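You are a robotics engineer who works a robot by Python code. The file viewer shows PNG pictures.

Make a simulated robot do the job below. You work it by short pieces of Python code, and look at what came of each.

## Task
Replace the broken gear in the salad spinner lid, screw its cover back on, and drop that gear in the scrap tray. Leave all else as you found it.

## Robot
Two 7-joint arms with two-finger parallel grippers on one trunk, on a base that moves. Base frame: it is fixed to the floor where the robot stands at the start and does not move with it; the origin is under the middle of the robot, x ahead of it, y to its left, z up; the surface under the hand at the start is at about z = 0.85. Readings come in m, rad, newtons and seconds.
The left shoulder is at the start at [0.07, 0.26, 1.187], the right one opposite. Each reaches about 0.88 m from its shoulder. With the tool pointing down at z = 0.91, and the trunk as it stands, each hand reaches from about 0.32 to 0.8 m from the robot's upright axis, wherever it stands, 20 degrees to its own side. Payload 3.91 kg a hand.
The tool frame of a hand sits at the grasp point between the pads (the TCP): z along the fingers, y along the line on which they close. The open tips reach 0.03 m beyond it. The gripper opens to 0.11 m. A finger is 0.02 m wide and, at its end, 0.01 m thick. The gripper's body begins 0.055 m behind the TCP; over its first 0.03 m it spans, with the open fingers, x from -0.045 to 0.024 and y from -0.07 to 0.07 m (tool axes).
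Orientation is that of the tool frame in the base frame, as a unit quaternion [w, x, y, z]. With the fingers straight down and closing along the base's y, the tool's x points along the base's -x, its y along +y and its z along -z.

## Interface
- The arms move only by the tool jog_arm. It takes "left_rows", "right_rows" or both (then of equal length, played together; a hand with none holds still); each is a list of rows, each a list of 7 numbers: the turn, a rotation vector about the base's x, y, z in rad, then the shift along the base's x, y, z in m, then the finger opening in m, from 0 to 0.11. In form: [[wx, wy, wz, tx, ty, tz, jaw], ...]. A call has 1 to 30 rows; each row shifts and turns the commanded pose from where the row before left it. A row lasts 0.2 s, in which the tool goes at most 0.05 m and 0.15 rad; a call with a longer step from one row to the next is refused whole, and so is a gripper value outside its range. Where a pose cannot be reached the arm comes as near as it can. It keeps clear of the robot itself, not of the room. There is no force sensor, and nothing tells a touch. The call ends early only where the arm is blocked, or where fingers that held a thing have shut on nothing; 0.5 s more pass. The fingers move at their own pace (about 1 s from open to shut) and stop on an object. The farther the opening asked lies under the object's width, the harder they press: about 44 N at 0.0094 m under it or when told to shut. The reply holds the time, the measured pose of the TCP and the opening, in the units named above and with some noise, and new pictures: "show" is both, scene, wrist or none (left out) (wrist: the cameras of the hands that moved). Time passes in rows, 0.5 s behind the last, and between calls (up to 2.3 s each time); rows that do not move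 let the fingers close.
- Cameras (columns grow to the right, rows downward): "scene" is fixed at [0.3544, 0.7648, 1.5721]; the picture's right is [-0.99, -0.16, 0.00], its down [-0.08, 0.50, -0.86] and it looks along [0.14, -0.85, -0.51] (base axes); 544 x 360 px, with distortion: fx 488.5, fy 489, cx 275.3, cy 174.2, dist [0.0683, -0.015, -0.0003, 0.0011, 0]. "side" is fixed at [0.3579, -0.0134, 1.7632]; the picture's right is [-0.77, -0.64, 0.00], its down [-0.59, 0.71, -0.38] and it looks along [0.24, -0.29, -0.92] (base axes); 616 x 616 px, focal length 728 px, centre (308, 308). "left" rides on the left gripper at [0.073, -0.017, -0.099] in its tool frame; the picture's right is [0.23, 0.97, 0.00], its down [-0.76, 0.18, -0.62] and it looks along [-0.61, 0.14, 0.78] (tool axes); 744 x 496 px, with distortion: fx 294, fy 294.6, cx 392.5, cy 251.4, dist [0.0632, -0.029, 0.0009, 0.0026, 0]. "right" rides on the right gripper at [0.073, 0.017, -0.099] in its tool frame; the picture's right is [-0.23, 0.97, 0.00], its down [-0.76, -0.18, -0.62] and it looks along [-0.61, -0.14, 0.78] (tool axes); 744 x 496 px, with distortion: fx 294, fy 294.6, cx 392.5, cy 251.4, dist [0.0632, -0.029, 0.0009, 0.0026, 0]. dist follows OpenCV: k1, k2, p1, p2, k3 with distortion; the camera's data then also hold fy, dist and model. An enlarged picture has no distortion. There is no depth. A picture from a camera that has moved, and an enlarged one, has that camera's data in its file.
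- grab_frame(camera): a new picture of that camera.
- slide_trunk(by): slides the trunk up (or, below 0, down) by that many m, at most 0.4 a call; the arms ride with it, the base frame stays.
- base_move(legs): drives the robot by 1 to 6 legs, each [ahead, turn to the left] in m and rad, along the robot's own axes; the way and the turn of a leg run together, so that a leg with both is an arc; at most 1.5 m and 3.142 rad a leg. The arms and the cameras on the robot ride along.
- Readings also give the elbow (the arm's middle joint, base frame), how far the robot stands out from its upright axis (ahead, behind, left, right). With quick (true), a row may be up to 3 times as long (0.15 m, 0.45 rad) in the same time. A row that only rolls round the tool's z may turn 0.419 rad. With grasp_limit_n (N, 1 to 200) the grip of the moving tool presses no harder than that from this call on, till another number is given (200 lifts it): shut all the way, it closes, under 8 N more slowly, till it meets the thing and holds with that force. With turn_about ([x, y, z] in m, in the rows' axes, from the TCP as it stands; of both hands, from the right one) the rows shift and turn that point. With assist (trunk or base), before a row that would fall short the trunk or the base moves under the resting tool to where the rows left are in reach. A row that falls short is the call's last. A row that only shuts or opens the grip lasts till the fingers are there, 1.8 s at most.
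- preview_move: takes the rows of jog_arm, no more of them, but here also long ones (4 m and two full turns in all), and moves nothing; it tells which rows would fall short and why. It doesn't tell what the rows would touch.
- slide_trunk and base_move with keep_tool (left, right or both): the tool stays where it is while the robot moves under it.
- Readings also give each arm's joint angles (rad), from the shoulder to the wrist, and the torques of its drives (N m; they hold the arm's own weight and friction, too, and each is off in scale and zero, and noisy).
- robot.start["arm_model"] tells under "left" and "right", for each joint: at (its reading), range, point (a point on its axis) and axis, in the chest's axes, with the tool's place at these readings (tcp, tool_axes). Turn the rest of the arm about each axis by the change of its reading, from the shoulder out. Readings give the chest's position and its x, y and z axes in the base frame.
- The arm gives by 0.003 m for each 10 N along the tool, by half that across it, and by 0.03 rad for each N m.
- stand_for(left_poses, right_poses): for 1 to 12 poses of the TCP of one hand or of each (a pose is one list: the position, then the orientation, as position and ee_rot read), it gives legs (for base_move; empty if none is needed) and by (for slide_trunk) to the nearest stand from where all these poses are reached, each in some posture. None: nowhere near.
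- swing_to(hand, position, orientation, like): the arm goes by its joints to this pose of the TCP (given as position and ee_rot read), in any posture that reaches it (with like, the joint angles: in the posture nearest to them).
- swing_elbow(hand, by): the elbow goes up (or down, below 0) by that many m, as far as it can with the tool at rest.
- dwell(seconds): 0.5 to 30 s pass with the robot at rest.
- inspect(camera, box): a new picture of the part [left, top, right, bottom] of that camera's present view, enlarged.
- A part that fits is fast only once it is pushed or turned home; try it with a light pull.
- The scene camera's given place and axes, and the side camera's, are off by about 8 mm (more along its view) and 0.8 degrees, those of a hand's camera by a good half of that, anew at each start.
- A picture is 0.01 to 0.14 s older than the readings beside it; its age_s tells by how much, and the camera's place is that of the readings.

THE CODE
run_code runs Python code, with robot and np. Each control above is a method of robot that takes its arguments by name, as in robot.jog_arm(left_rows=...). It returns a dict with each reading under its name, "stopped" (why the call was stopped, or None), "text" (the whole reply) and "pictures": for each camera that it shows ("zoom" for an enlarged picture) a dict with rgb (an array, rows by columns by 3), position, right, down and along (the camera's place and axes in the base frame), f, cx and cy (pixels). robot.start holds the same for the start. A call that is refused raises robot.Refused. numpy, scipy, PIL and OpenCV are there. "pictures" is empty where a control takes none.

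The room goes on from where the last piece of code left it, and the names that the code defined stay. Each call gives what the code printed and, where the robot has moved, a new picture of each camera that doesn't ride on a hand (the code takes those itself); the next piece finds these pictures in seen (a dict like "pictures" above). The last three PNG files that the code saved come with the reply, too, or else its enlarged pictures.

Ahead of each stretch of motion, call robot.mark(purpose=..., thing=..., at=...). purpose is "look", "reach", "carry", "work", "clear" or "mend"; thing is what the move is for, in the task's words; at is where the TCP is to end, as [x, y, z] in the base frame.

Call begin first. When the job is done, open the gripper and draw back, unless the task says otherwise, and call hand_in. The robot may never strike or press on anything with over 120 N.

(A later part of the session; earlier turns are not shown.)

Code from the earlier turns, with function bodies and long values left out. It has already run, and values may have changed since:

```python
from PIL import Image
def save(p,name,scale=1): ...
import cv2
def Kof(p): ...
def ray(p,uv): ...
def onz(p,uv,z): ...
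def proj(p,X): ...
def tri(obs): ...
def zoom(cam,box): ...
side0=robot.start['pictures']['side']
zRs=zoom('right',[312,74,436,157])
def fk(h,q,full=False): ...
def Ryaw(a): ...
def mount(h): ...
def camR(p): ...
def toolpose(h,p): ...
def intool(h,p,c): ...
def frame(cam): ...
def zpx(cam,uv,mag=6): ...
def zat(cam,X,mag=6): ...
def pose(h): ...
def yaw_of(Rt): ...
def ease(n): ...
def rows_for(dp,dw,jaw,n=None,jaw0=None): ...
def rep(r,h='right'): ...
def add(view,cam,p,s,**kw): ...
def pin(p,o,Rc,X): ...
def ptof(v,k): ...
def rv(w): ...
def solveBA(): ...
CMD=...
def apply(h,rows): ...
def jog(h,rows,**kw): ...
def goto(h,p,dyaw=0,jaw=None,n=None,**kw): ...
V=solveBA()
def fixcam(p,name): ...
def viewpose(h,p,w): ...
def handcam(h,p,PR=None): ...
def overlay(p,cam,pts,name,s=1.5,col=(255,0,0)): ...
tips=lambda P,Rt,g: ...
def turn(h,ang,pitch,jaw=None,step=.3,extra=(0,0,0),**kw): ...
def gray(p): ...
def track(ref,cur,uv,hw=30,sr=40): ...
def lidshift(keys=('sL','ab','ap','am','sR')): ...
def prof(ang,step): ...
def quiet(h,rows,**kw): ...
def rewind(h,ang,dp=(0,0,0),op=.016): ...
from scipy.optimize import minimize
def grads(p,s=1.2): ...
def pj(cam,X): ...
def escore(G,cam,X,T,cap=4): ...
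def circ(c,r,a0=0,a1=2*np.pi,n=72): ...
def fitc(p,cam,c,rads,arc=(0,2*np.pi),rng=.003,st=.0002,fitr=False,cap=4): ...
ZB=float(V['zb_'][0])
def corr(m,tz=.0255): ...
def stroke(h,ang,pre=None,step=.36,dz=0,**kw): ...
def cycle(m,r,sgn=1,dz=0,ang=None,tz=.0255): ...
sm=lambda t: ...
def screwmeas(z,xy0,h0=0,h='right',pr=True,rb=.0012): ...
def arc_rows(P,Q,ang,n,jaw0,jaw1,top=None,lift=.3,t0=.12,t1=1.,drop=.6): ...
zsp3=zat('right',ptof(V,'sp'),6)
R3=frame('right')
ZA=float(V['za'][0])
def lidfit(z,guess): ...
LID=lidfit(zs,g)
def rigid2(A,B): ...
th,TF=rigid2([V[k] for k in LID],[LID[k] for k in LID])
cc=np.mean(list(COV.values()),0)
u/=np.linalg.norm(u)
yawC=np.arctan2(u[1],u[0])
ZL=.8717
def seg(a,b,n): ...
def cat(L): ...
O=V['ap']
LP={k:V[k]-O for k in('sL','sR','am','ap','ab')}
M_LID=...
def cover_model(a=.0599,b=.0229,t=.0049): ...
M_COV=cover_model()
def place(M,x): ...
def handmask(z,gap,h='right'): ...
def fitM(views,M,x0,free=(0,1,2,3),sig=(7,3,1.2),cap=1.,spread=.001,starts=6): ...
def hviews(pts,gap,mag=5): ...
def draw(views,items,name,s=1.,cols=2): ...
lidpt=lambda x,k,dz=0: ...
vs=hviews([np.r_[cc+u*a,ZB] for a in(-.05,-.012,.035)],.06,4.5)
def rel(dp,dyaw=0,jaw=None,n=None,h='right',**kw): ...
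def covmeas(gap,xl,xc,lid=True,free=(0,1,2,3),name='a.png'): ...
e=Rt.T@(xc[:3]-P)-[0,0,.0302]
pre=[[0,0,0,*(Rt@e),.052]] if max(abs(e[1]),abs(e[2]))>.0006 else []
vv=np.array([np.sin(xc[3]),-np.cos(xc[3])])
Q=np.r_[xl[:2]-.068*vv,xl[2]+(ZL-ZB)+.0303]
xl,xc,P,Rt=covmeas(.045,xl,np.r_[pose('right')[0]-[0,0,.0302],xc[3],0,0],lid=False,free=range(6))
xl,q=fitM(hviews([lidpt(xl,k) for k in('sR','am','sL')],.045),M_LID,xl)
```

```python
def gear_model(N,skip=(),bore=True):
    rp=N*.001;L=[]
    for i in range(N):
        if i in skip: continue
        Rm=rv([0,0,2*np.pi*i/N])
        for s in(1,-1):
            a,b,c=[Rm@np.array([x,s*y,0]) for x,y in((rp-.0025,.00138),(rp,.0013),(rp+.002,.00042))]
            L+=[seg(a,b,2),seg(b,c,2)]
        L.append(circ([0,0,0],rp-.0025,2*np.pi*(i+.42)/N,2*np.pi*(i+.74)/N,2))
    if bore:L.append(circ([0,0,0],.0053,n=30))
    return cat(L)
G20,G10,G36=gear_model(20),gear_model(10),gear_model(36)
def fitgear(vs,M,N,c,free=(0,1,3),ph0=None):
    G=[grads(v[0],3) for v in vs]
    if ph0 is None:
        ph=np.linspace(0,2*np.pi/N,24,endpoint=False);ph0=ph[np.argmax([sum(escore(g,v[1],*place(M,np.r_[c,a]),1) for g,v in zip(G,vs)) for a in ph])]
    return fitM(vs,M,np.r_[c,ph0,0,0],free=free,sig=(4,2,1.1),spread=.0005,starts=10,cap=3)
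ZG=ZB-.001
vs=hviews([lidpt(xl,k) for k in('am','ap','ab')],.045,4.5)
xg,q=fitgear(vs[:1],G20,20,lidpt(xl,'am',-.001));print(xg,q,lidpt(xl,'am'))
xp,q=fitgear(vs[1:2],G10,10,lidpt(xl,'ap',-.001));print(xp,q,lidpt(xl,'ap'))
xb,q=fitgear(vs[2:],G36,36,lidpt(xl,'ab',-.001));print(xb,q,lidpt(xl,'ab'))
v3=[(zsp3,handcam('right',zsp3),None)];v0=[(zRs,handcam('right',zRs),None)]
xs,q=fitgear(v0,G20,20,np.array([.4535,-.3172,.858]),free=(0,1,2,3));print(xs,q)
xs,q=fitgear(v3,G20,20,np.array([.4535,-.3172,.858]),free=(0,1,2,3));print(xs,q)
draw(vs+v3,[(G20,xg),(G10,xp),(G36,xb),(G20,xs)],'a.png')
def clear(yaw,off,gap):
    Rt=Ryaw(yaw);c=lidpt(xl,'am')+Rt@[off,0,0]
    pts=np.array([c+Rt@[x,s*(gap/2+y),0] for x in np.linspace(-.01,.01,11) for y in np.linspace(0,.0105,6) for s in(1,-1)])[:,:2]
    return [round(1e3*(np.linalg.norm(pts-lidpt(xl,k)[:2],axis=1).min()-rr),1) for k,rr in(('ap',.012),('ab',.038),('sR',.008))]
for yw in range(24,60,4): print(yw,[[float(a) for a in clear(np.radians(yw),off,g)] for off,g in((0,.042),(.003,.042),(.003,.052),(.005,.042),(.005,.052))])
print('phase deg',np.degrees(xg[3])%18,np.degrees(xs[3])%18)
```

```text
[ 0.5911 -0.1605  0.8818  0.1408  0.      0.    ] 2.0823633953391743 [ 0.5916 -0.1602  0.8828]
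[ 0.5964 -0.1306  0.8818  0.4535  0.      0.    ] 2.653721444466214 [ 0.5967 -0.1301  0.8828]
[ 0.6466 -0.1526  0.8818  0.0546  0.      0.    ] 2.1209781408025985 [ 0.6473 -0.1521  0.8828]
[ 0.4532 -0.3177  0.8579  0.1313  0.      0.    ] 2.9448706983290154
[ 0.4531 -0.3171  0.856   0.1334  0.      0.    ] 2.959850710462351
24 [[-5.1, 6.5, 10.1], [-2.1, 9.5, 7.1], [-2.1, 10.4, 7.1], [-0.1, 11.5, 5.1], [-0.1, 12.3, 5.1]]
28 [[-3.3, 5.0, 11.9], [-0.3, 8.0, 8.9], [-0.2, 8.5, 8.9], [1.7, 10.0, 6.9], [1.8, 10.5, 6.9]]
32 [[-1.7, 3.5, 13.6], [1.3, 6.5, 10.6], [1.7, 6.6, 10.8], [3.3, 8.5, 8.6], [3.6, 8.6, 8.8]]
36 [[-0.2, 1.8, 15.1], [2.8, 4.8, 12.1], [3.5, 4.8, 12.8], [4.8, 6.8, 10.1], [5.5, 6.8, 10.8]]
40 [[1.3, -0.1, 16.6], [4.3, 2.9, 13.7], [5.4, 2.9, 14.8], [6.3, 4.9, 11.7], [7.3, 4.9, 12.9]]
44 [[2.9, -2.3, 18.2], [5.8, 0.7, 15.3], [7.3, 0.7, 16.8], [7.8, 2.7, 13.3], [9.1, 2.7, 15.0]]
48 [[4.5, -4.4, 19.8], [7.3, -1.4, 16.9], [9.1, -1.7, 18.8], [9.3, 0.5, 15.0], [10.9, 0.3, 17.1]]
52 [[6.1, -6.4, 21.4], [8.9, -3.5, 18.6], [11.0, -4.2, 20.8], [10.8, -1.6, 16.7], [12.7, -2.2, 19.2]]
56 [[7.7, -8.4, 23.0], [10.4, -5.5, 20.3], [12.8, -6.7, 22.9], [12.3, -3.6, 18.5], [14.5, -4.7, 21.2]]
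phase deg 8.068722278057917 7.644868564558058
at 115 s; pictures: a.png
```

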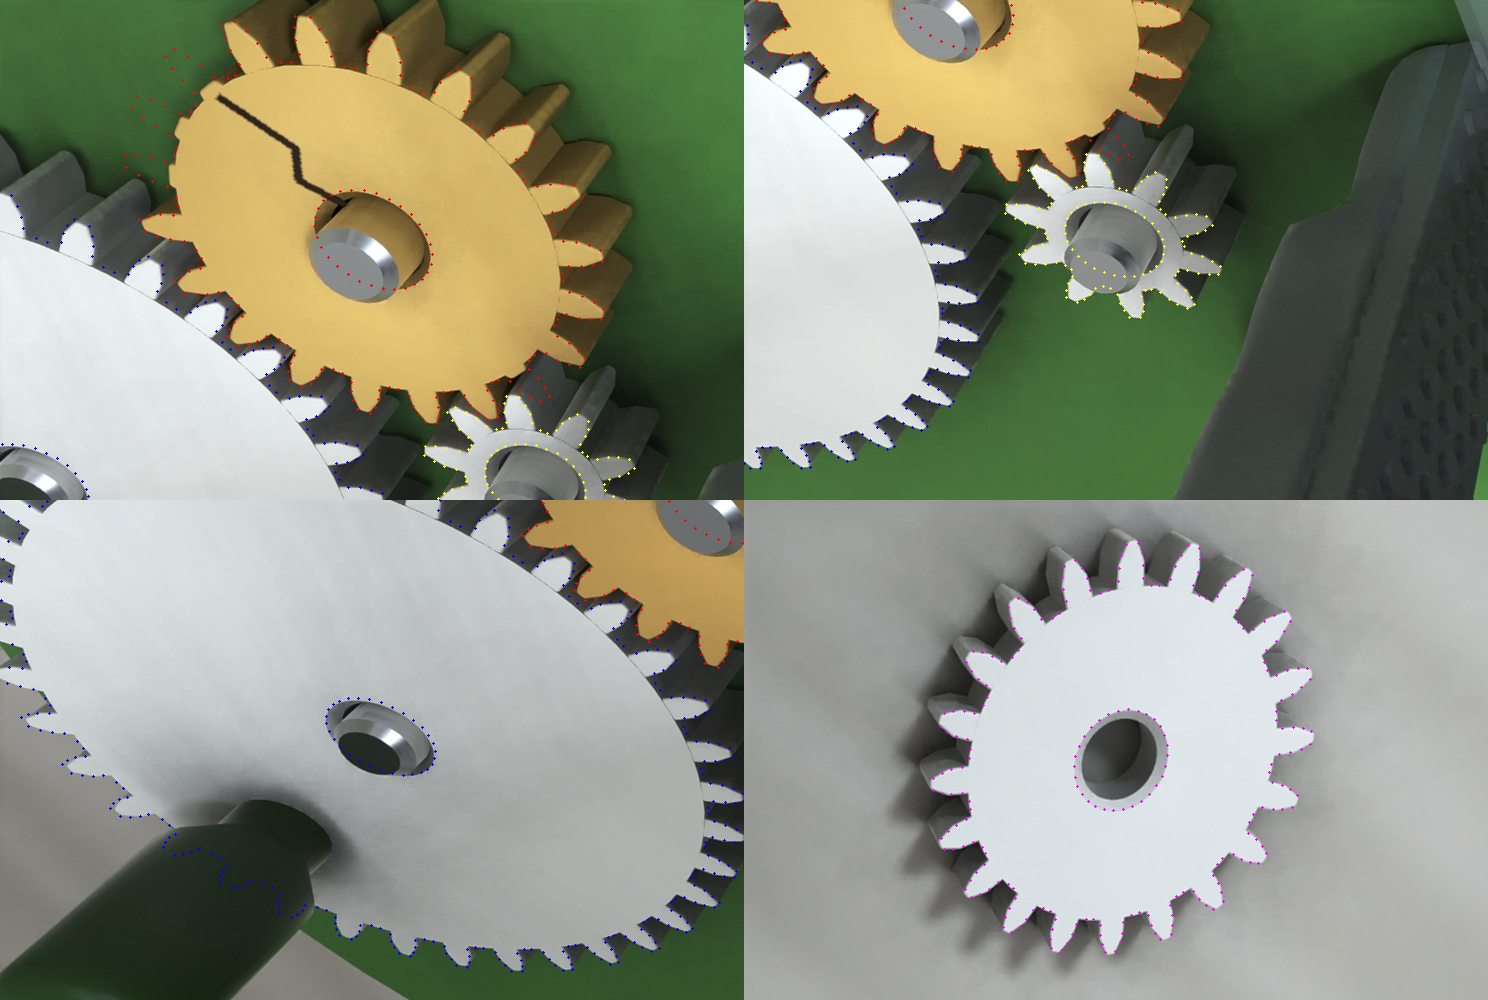

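```python
xc_park=xc.copy();xl_park=xl.copy()
YG=np.radians(35.3);OFF=np.array([.004,.0015,0])
Q=lidpt(xl,'am')+Ryaw(YG)@OFF;Q[2]=xl[2]+.034
robot.mark(purpose='clear',thing='cover',at=[float(P[0]),float(P[1]),0.93])
r=quiet('right',[[0]*6+[.054]])
robot.mark(purpose='reach',thing='broken gear',at=[float(Q[0]),float(Q[1]),0.904])
CMD['right']['p']=P.copy()
rows=arc_rows(P,Q,0,11,.054,.052,top=.932,lift=.35,t0=.2,t1=.92,drop=.65)
dy=np.diff(sm((np.linspace(0,1,12)-.18)/.82))*(YG-yaw_of(Rt))
for w,d in zip(rows,dy): w[2]=d
r=jog('right',rows)
def gearmeas(gap,xl,xg,name='a.png',free=(0,1,2,3),others=False):
    global xp,xb
    vs=hviews([lidpt(xl,k) for k in('am','sR','sL')]+[lidpt(xl,'ab')*.7+lidpt(xl,'am')*.3],gap,4.5)
    xl0=xl;xl,q=fitM(vs[:3],M_LID,xl);print('lid',xl,'%.2f'%q)
    items=[(M_LID,xl)];P,Rt=pose('right')
    if xg is not None:
        xg,q=fitgear(vs[:1],G20,20,xg[:3],free=free,ph0=xg[3]);print('gear',xg,'%.2f'%q,'in tool',(Rt.T@(xg[:3]-P)*1e3).round(2),'phase %.2f'%(np.degrees(xg[3])%18),'off axle',((xg[:3]-lidpt(xl,'am'))*1e3).round(2));items.append((G20,xg))
    if others:
        xp,q=fitgear([vs[0],vs[2]],G10,10,lidpt(xl,'ap',-.0013));print('pinion',xp,'%.2f'%q,((xp[:3]-lidpt(xl,'ap'))*1e3).round(2))
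        xb,q=fitgear(vs[3:],G36,36,lidpt(xl,'ab',-.0013));print('big',xb,'%.2f'%q,((xb[:3]-lidpt(xl,'ab'))*1e3).round(2));items+=[(G10,xp),(G36,xb)]
    print('P',P,'axle in tool',(Rt.T@(lidpt(xl,'am')-P)*1e3).round(2))
    draw(vs,items,name);return xl,xg,P,Rt
xl,xg,P,Rt=gearmeas(.052,xl,xg,others=True)
```

```text
right t 117.8 stop None P [ 0.587  -0.1616  0.9172] yaw 0.6142 z [-0.0012  0.0023 -1.    ] gap 0.0513 read [0.5879, -0.161, 0.9177]
   q [1.799, 0.264, -2.044, 1.438, -1.185, 0.274, 2.133] tau [21.74, 0.5, 4.23, -4.35, -0.19, -0.13, -0.13] chest [0.0007, -0.0003, 1.1862]
   cmd [ 0.5875 -0.1613  0.9168] yaw 0.6147
lid [ 0.5964 -0.1309  0.8837  0.0707] 2.59
gear [ 0.5918 -0.1609  0.8812  0.1427  0.      0.    ] 2.40 in tool [-4.32 -2.29 36.02] phase 8.18 off axle [ 0.5   0.02 -2.54]
pinion [ 0.5963 -0.1312  0.8824  0.4551  0.      0.    ] 2.71 [-0.06 -0.27 -1.3 ]
big [ 0.647  -0.1531  0.8824  0.0587  0.      0.    ] 3.03 [ 0.06 -0.38 -1.3 ]
P [ 0.587  -0.1616  0.9172] axle in tool [-3.91 -2.01 33.48]
at 118 s; pictures: scene, side, a.png
```

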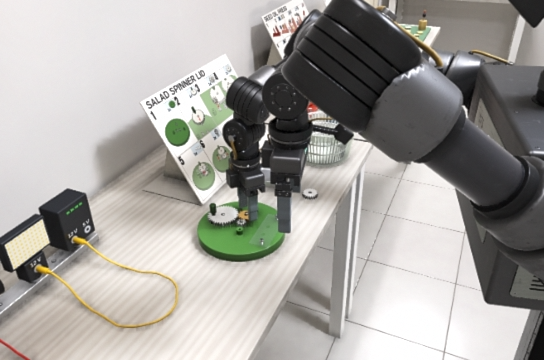

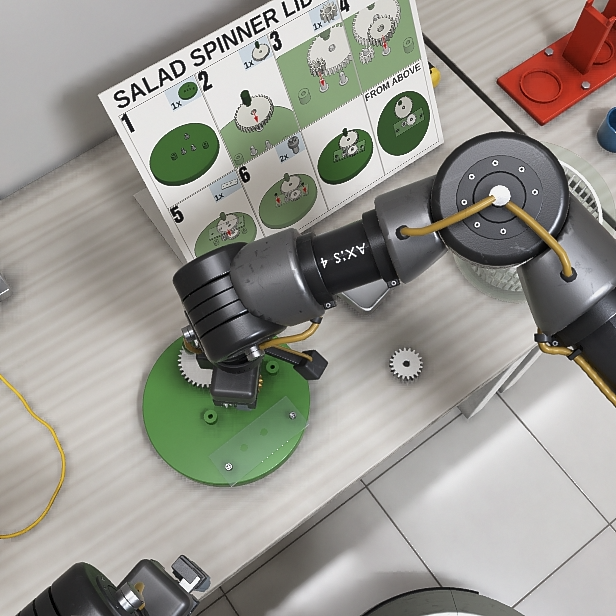

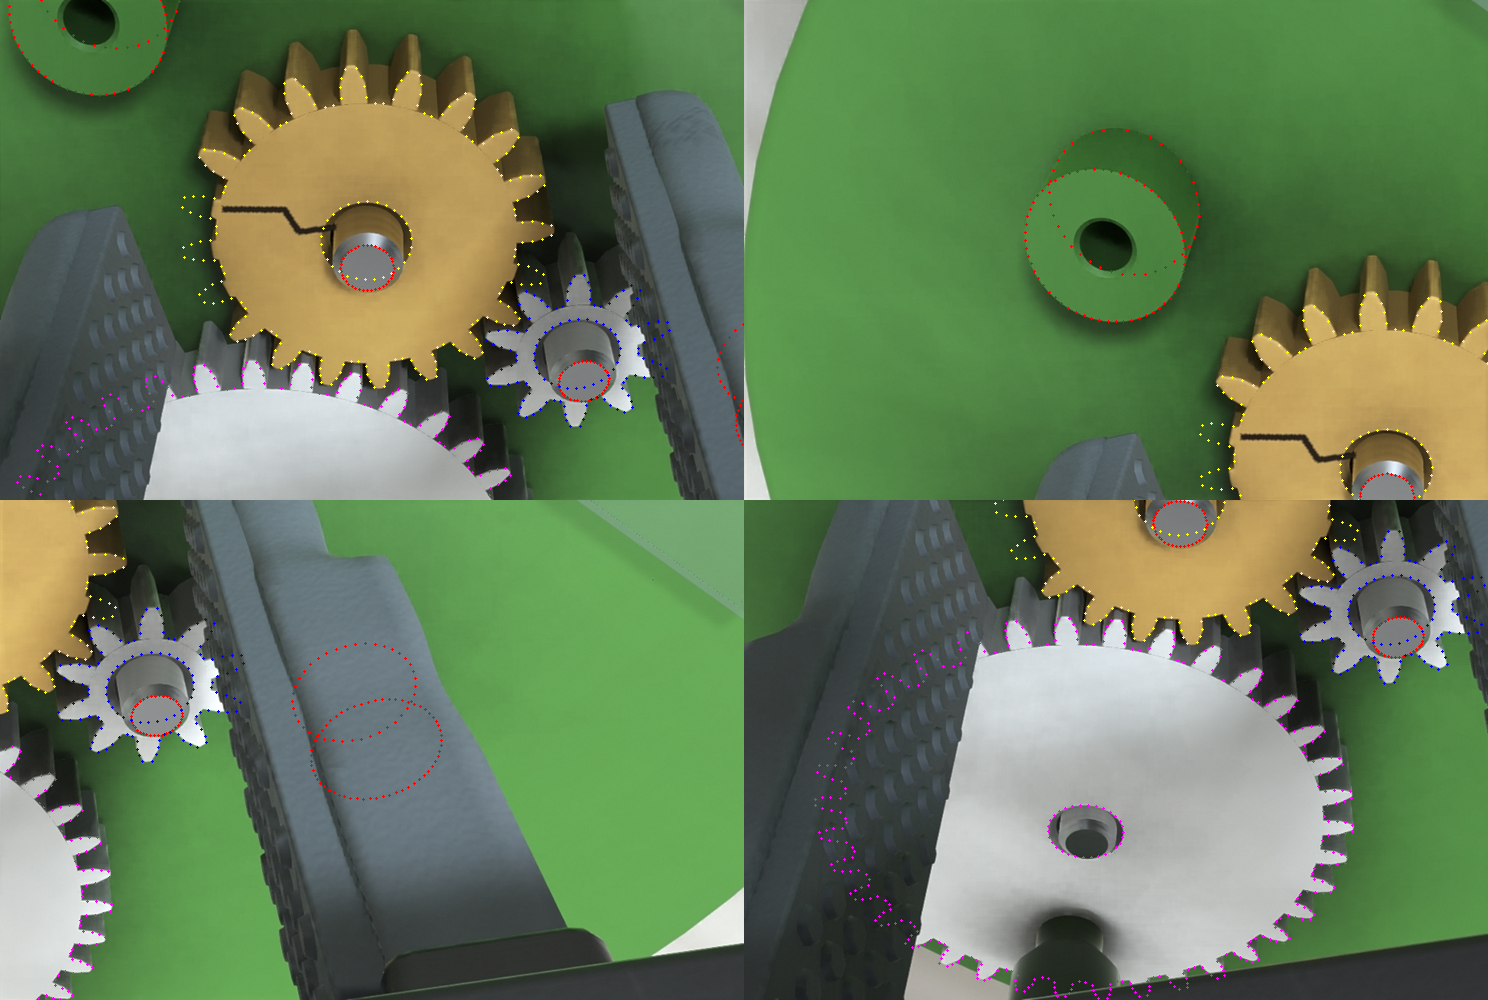

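```python
xg_old=xg.copy();xl_old=xl.copy();xp_old=xp.copy();xb_old=xb.copy()
cs=fixcam(side0,'side');c3=handcam('right',R3)
for a,b in(((366,311),(609/1.5,292/1.5)),((323,275),(565/1.5,397/1.5)),((410,263),(430/1.5,238/1.5))): print(tri([(cs,a),(c3,b)]))
TR=np.array([onz(cs,a,.867) for a in((323,275),(366,311),(410,263),(364,228))]);print(TR,TR.mean(0))
e=Rt.T@(lidpt(xl,'am')-P)-[-.004,-.0016,.0212]
r=jog('right',rows_for(Rt@e,[0,0,0],.052,n=4)+[[0]*6+[.052],[0]*6+[0.]],grasp_limit_n=15)
xl,xg,P,Rt=gearmeas(r['right_finger_gap'],xl,xg)
assert .036<r['right_finger_gap']<.045
robot.mark(purpose='carry',thing='broken gear',at=[*map(float,TR.mean(0)[:2]),0.885])
r=rel([0,0,.024],n=6)
xl,xg,P,Rt=gearmeas(r['right_finger_gap'],xl,xg+[0,0,.024,0,0,0],name='b.png',others=True)
```

```text
(array([ 0.5369, -0.3382,  0.8618]), [0.0019, 0.0019])
(array([ 0.6134, -0.3397,  0.8684]), [0.0011, 0.0011])
(array([ 0.5378, -0.4355,  0.8586]), [0.0007, 0.0007])
[[ 0.6146 -0.3411  0.867 ]
 [ 0.5376 -0.3373  0.867 ]
 [ 0.5357 -0.431   0.867 ]
 [ 0.617  -0.433   0.867 ]] [ 0.5762 -0.3856  0.867 ]
right t 120.4 stop None P [ 0.5881 -0.1615  0.9043] yaw 0.6134 z [-0.0037 -0.0004 -1.    ] gap 0.0391 read [0.589, -0.1617, 0.9054]
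   q [1.778, 0.258, -2.049, 1.422, -1.178, 0.262, 2.124] tau [22.47, 0.72, 4.75, -5.08, -0.27, -0.26, -0.23] chest [0.0006, -0.0005, 1.1862]
   cmd [ 0.5876 -0.1616  0.9045] yaw 0.6147
lid [ 0.5967 -0.1307  0.8826  0.0695] 2.58
gear [ 0.5925 -0.1606  0.8809  0.1442  0.      0.    ] 2.59 in tool [-4.2  -1.94 23.46] phase 8.26 off axle [ 0.98  0.12 -1.78]
P [ 0.5881 -0.1615  0.9043] axle in tool [-3.33 -1.47 21.68]
right t 122.1 stop None P [ 0.5883 -0.1628  0.9277] yaw 0.6157 z [-0.0038 -0.0004 -1.    ] gap 0.0391 read [0.5885, -0.1612, 0.93]
   q [1.817, 0.265, -2.03, 1.435, -1.213, 0.288, 2.122] tau [22.49, 1.26, 4.79, -4.36, -0.29, 0.02, -0.22] chest [0.0007, -0.0004, 1.1862]
   cmd [ 0.5876 -0.1616  0.9285] yaw 0.6147
lid [ 0.597  -0.1311  0.8822  0.073 ] 1.85
gear [ 0.5928 -0.162   0.9043  0.1464  0.      0.    ] 2.38 in tool [-4.19 -1.94 23.45] phase 8.39 off axle [ 0.78 -0.76 22.07]
pinion [ 0.5968 -0.1316  0.8809  0.4776  0.      0.    ] 1.24 [-0.19 -0.46 -1.3 ]
big [ 0.6474 -0.1533  0.8809  0.0619  0.      0.    ] 2.04 [-0.2  -0.52 -1.3 ]
P [ 0.5883 -0.1628  0.9277] axle in tool [-4.07 -0.91 45.53]
at 122 s; pictures: scene, side, a.png, b.png
```

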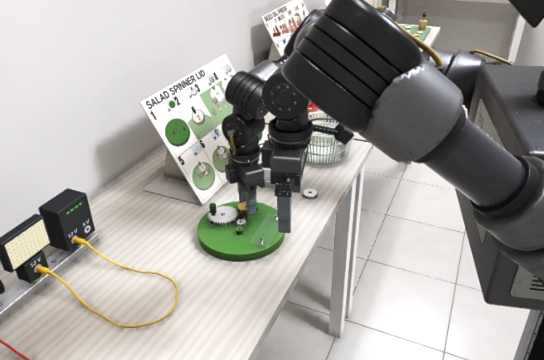

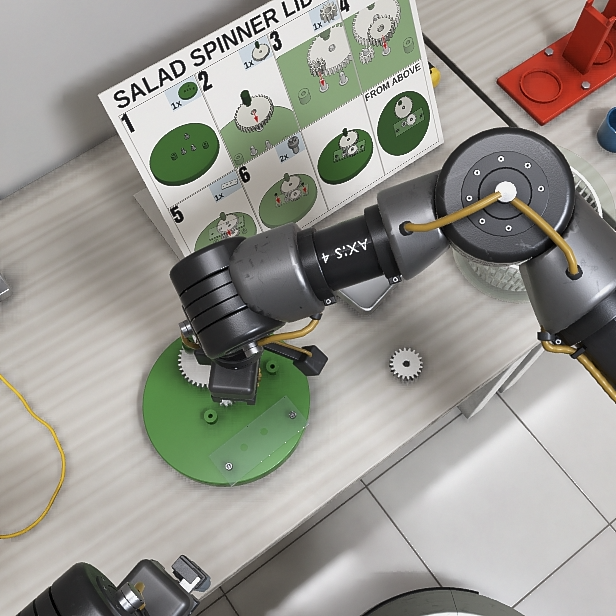

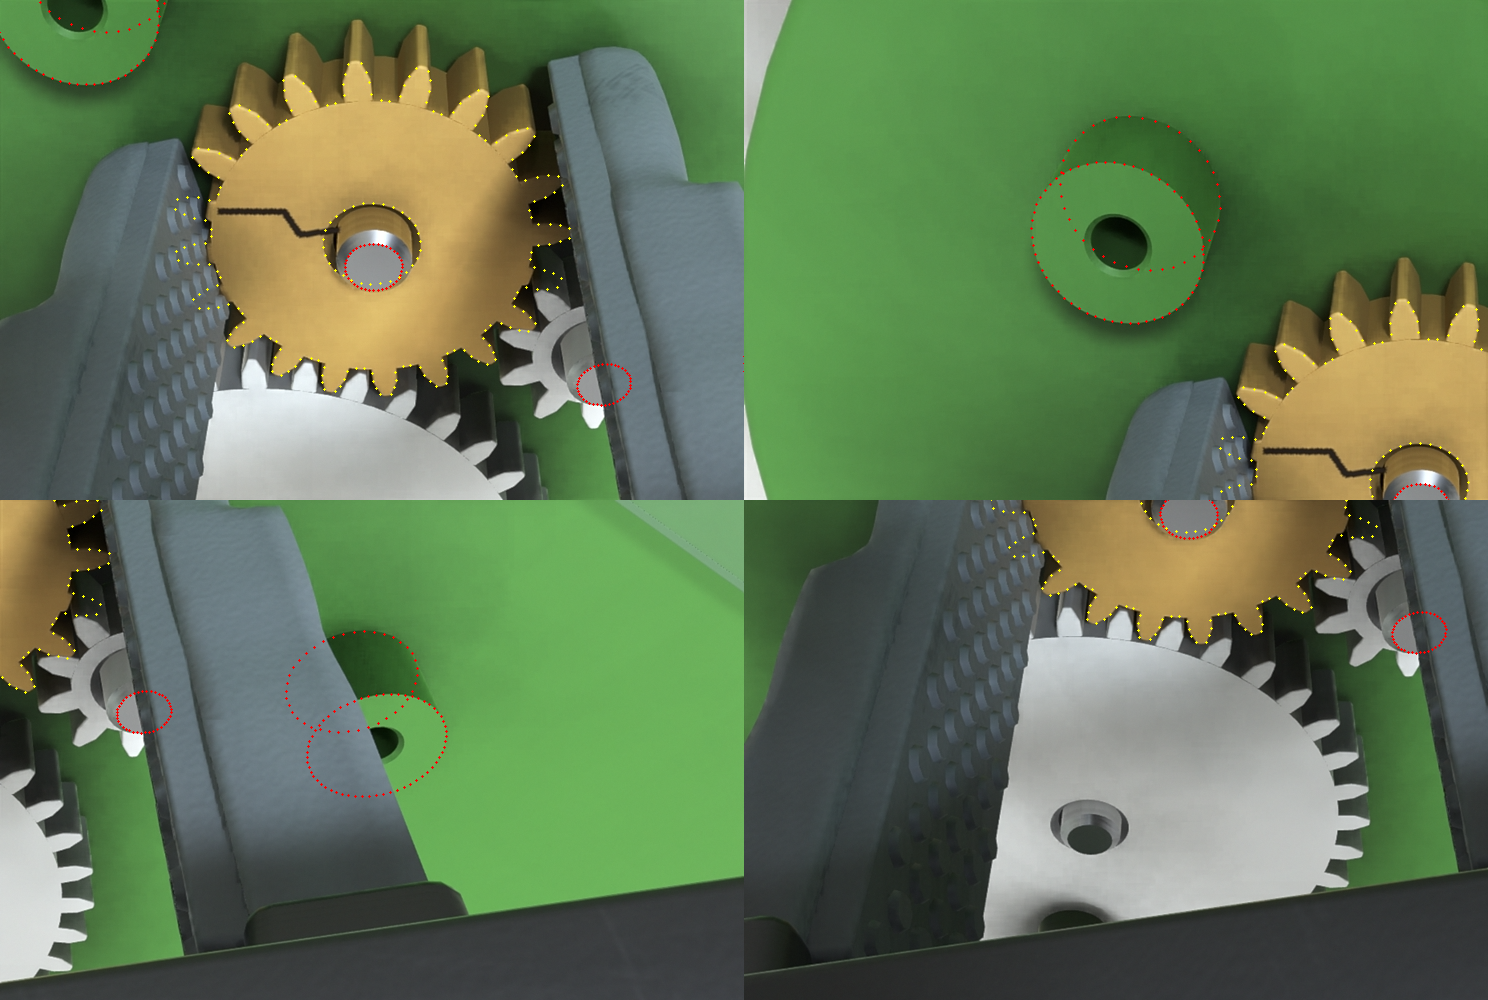

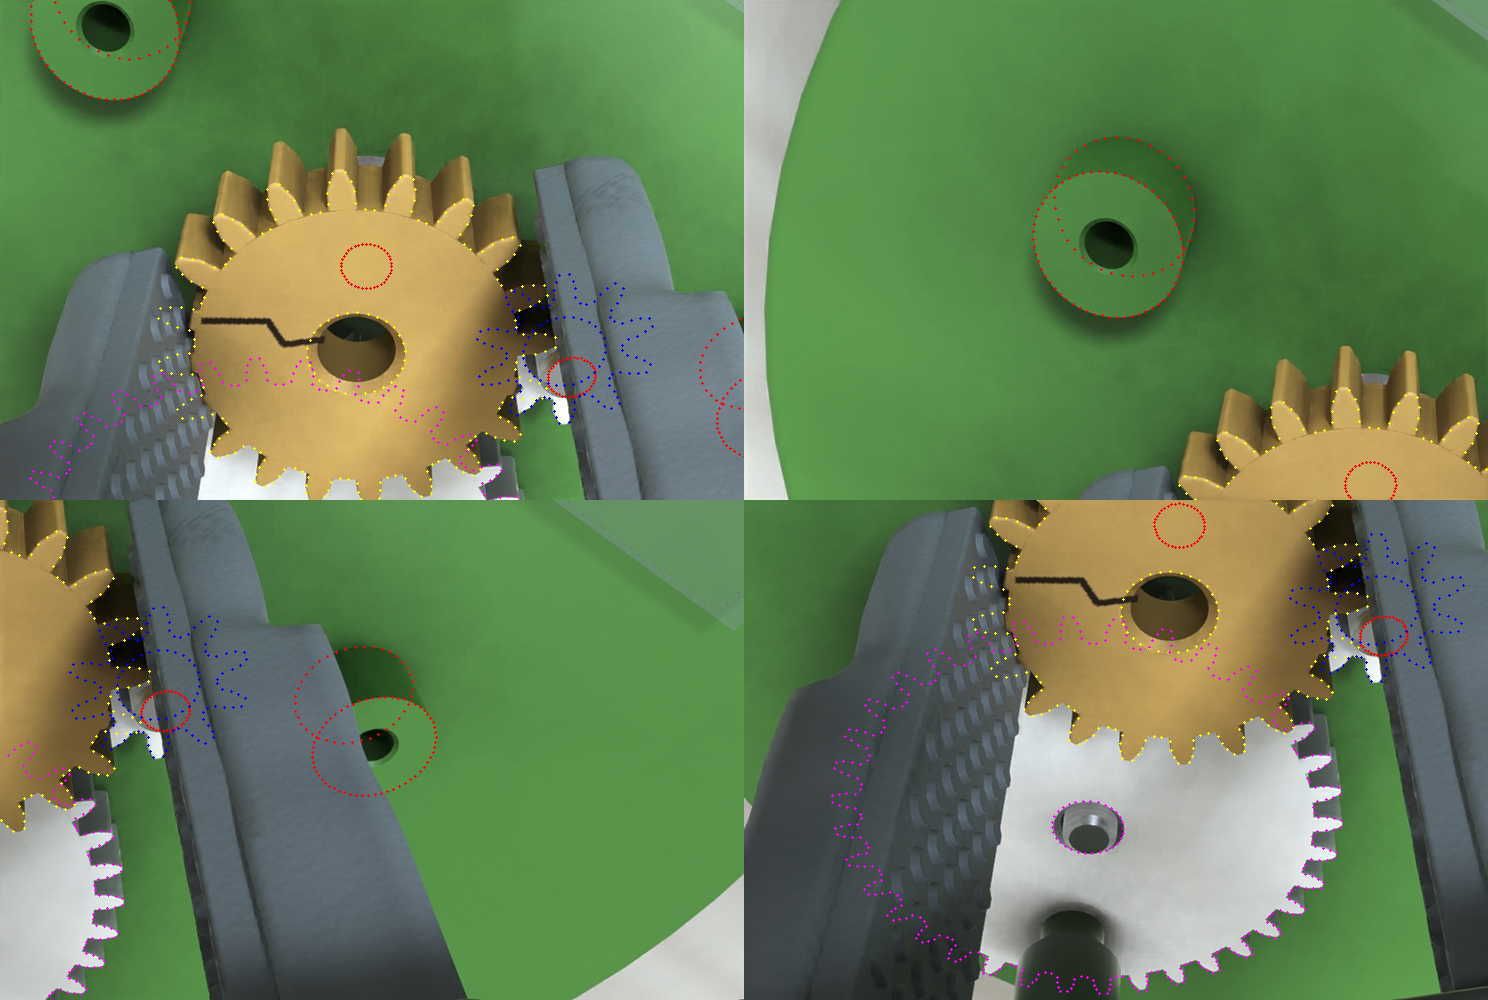

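```python
Q=np.array([.503,-.273,.8803]);CMD['right']['p']=np.array([.588,-.162,.9288])
robot.mark(purpose='carry',thing='broken gear',at=list(Q))
r=jog('right',arc_rows(CMD['right']['p'],Q,0,13,0,0,top=.931,lift=.2,t0=0,t1=.72,drop=.48))
P,Rt=pose('right')
vs=hviews([P+Rt@[-.0042,-.0019,.0234],xs[:3]],.039,5)
xo,q=fitgear(vs[:1],gear_model(20),20,P+Rt@[-.0042,-.0019,.0234],free=(0,1,2,3));print(xo,q)
xs2,q=fitgear(vs[1:],G20,20,np.r_[xs[:2],.857],free=(0,1,2,3));print(xs2,q)
draw(vs,[(G20,xo),(G20,xs2)],'a.png')
zs=zpx('side',(237,378),5.5);save(zs,'b.png',1.6)
```

```text
right t 125.2 stop None P [ 0.5042 -0.2743  0.8803] yaw 0.6151 z [-0.0007  0.0006 -1.    ] gap 0.0391 read [0.5045, -0.273, 0.8825]
   q [1.787, 0.616, -2.086, 1.859, -1.15, 0.063, 2.168] tau [17.87, -1.77, 4.32, -3.27, -0.18, -0.3, -0.32] chest [-0.0007, -0.0006, 1.187]
   cmd [ 0.503  -0.273   0.8803] yaw 0.6147
[ 0.5087 -0.2735  0.8569  0.1456  0.      0.    ] 2.138691267564916
[ 0.4551 -0.3185  0.8569  0.1319  0.      0.    ] 2.5294876905474157
at 125 s; pictures: scene, side, a.png, b.png
```

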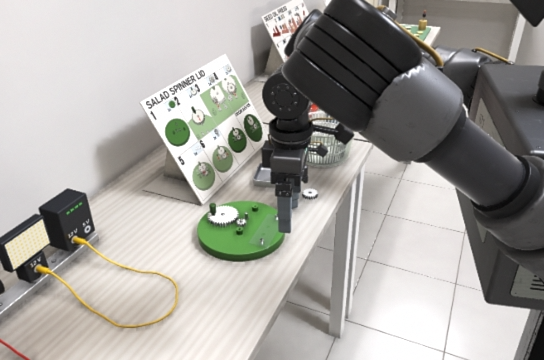

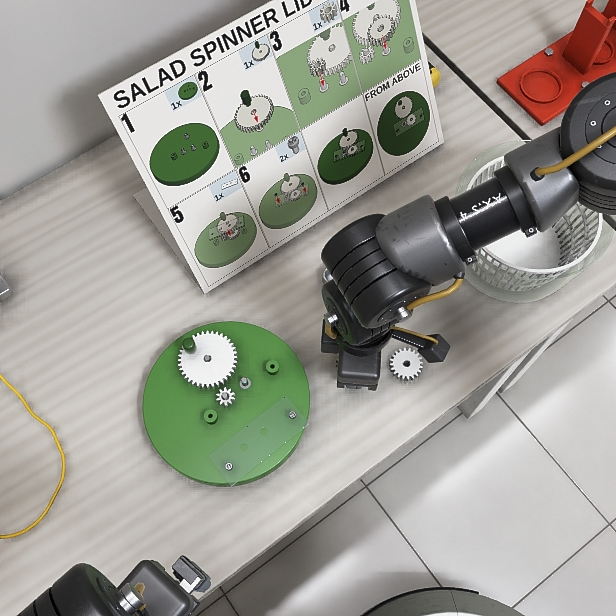

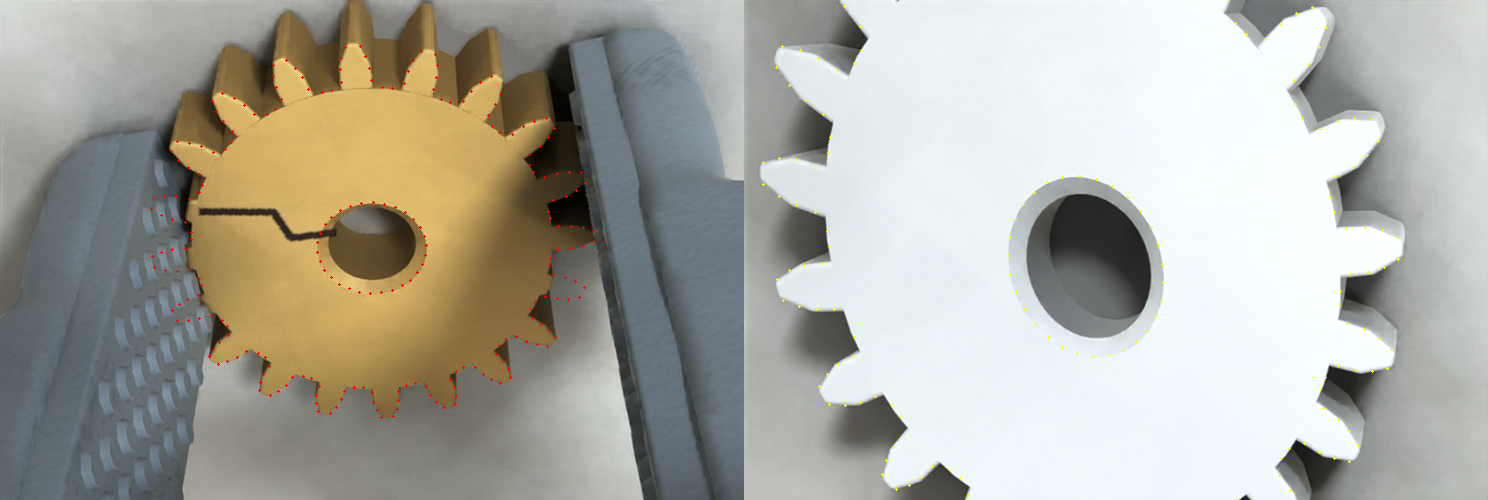

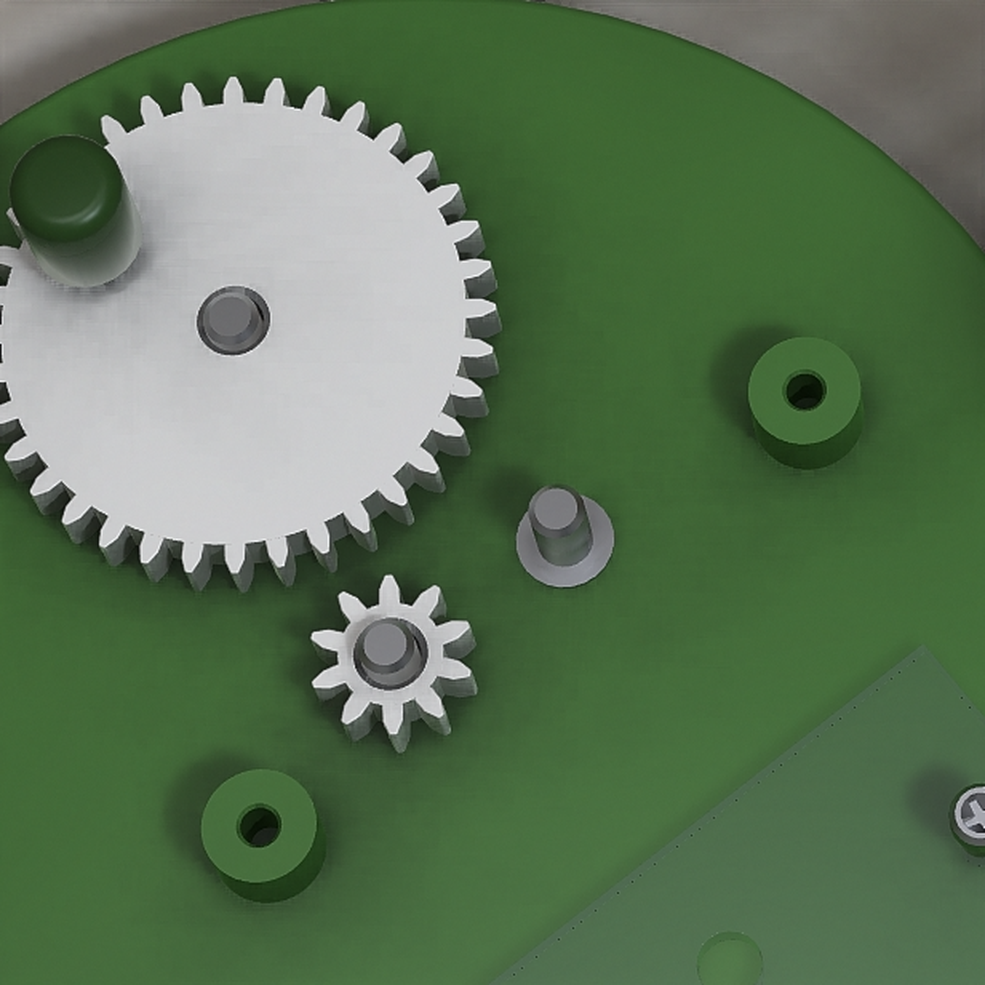

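```python
side_bare=zs
vsd=[(zs,fixcam(zs,'side'),None)]
xls,q=fitM(vsd,M_LID,np.r_[xl[:2],ZB,xl[3]],free=(0,1,3),sig=(4,2,1));print('side lid',xls,q)
xps,q=fitgear(vsd,G10,10,lidpt(xls,'ap',-.0015));xbs,q2=fitgear(vsd,G36,36,lidpt(xls,'ab',-.0015));print(xps,xbs,q,q2)
def ideal_phase(c,xo,No):
    d=xo[:2]-c[:2];al=np.arctan2(d[1],d[0])
    s=(xo[3]-(al+np.pi))*No/(2*np.pi)
    return np.degrees(al+(0.5-s)*2*np.pi/20)%18
print('ideal phases',ideal_phase(lidpt(xls,'am'),xps,10),ideal_phase(lidpt(xls,'am'),xbs,36))
OLD=dict(P=P.copy(),yaw=yaw_of(Rt),x=xo.copy())
ys=xs2[3]+np.radians(27);Q=xs2[:3]+Ryaw(ys)@[.0038,0,-.0222]
robot.mark(purpose='clear',thing='broken gear',at=[float(P[0]),float(P[1]),0.895])
r=quiet('right',[[0]*6+[.056]])
robot.mark(purpose='reach',thing='spare gear',at=list(map(float,Q)))
CMD['right']['p']=P.copy()
r=jog('right',arc_rows(P,Q,ys-yaw_of(Rt),9,.056,.056,top=.897,lift=.35,t0=.08,t1=.85,drop=.55))
P,Rt=pose('right');vs=hviews([xs2[:3]],.056,5)
xs3,q=fitgear(vs,G20,20,xs2[:3],free=(0,1,2,3),ph0=xs2[3]);print(xs3,q,'in tool',(Rt.T@(xs3[:3]-P)*1e3).round(2),np.degrees(yaw_of(Rt)-xs3[3]))
draw(vs,[(G20,xs3)],'a.png',1.5)
```

```text
side lid [ 0.597  -0.1298  0.8836  0.0736] 2.628945011589542
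[ 0.597  -0.13    0.8821  0.458   0.      0.    ] [ 0.6478 -0.1518  0.8821  0.0587  0.      0.    ] 3.33398655609628 3.1623488741586656
ideal phases 8.638749709877004 7.791275926118942
right t 128.1 stop None P [ 0.4513 -0.32    0.879 ] yaw 0.6059 z [-0.0009 -0.0017 -1.    ] gap 0.0558 read [0.4511, -0.3194, 0.8806]
   q [1.819, 0.787, -2.122, 2.058, -1.161, -0.014, 2.183] tau [16.71, -1.97, 4.85, -1.59, -0.24, -0.04, -0.16] chest [0.0007, 0.0003, 1.186]
   cmd [ 0.4519 -0.3206  0.8791] yaw 0.6027
[ 0.4548 -0.3169  0.8575  0.131   0.      0.    ] 2.55597339510093 in tool [-4.73  0.53 21.52] 27.20961810208421
at 128 s; pictures: scene, side, a.png
```

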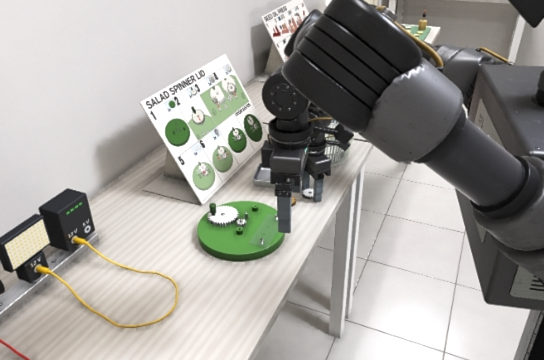

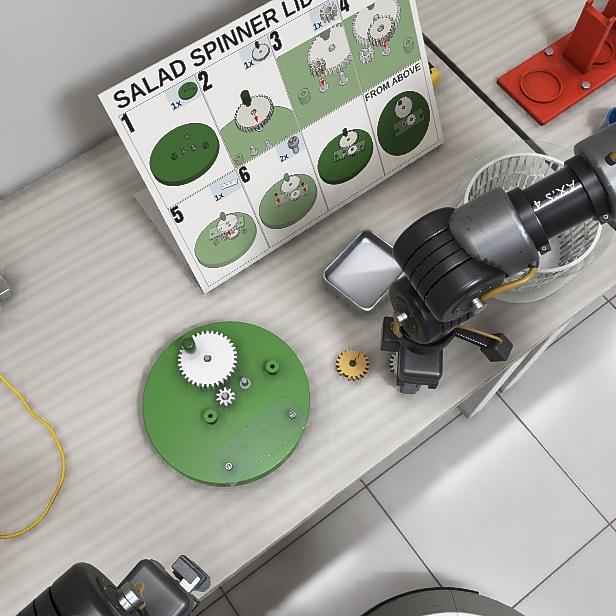

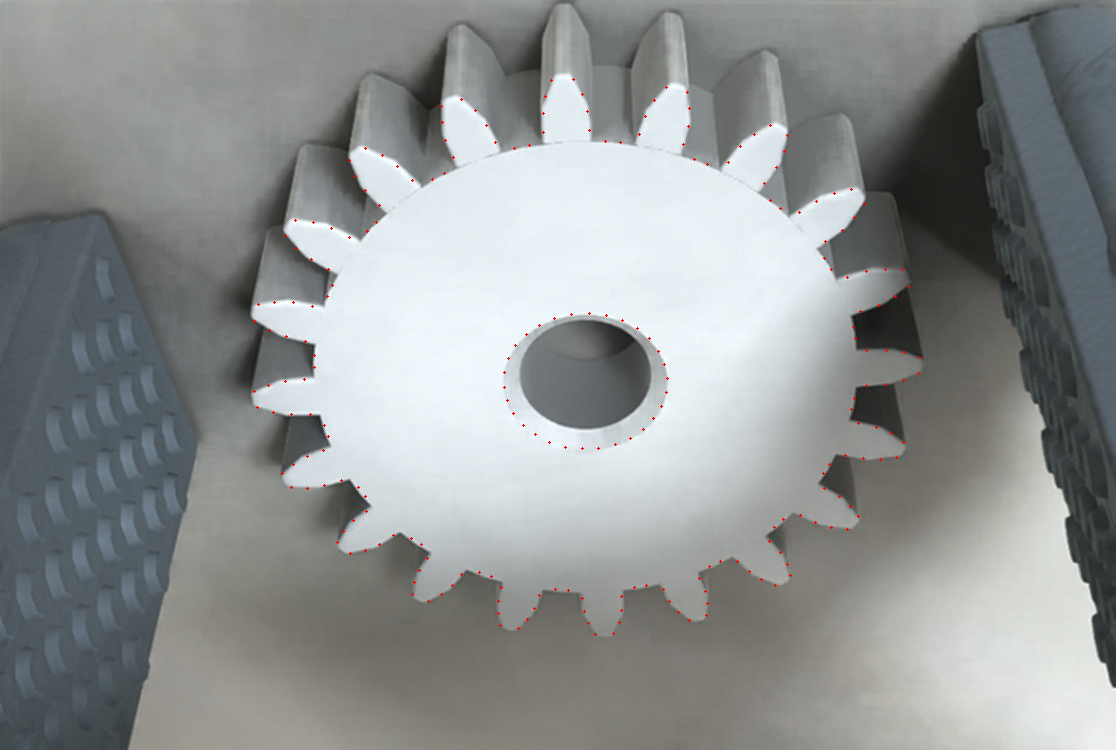

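```python
r=jog('right',[[0]*6+[0.]],grasp_limit_n=20)
P,Rt=pose('right');vs=hviews([xs3[:3]],.043,5)
xs4,q=fitgear(vs,G20,20,xs3[:3],free=(0,1,2,3),ph0=xs3[3]);gT=Rt.T@(xs4[:3]-P);gph=yaw_of(Rt)-xs4[3];print(gT,np.degrees(gph),q)
PH=np.radians(8.15);yt=PH+gph
A=lidpt(xls,'am',ZA-ZB)+[-.0002,-.0006,0]
Q=A+[0,0,.0035+.010]-Ryaw(yt)@gT
robot.mark(purpose='carry',thing='spare gear',at=[float(Q[0]),float(Q[1]),0.9037])
CMD['right']['p']=P.copy()
r=jog('right',arc_rows(P,Q,yt-yaw_of(Rt),13,0,0,top=.934,lift=.42,t0=.1,t1=.92,drop=.65))
P,Rt=pose('right')
xl,xg,P,Rt=gearmeas(.043,xl_old,np.r_[P+Rt@gT,PH,0,0],free=range(6))
save(zat('scene',[0.585,-0.16,0.89],9),'b.png',2)
```

```text
right t 129.5 stop None P [ 0.4507 -0.3196  0.8791] yaw 0.5984 z [-0.0025 -0.0006 -1.    ] gap 0.0422 read [0.4513, -0.3196, 0.8805]
   q [1.819, 0.787, -2.121, 2.056, -1.162, -0.014, 2.192] tau [16.93, -2.2, 4.35, -2.23, -0.32, -0.05, -0.23] chest [0.0005, 0.0002, 1.1861]
   cmd [ 0.4519 -0.3206  0.8791] yaw 0.6027
[-0.0046 -0.0002  0.0214] 26.90797630708712 2.3922299360304327
right t 132.4 stop None P [ 0.5893 -0.1625  0.9204] yaw 0.6157 z [ 0.0025  0.0012 -1.    ] gap 0.0422 read [0.5874, -0.1625, 0.9227]
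   q [1.803, 0.269, -2.03, 1.438, -1.203, 0.271, 2.126] tau [21.47, 1.95, 4.74, -4.36, -0.08, -0.05, -0.19] chest [0.0007, 0.0004, 1.1861]
   cmd [ 0.5879 -0.1629  0.9226] yaw 0.6162
lid [ 0.5982 -0.1314  0.882   0.0717] 1.89
gear [ 0.5934 -0.1599  0.8988  0.149   0.0075 -0.0048] 2.29 in tool [-4.74 -0.18 21.65] phase 8.54 off axle [ 0.17  1.5  16.72]
P [ 0.5893 -0.1625  0.9204] axle in tool [-3.69 -1.3  38.37]
at 132 s; pictures: scene, side, a.png, b.png
```

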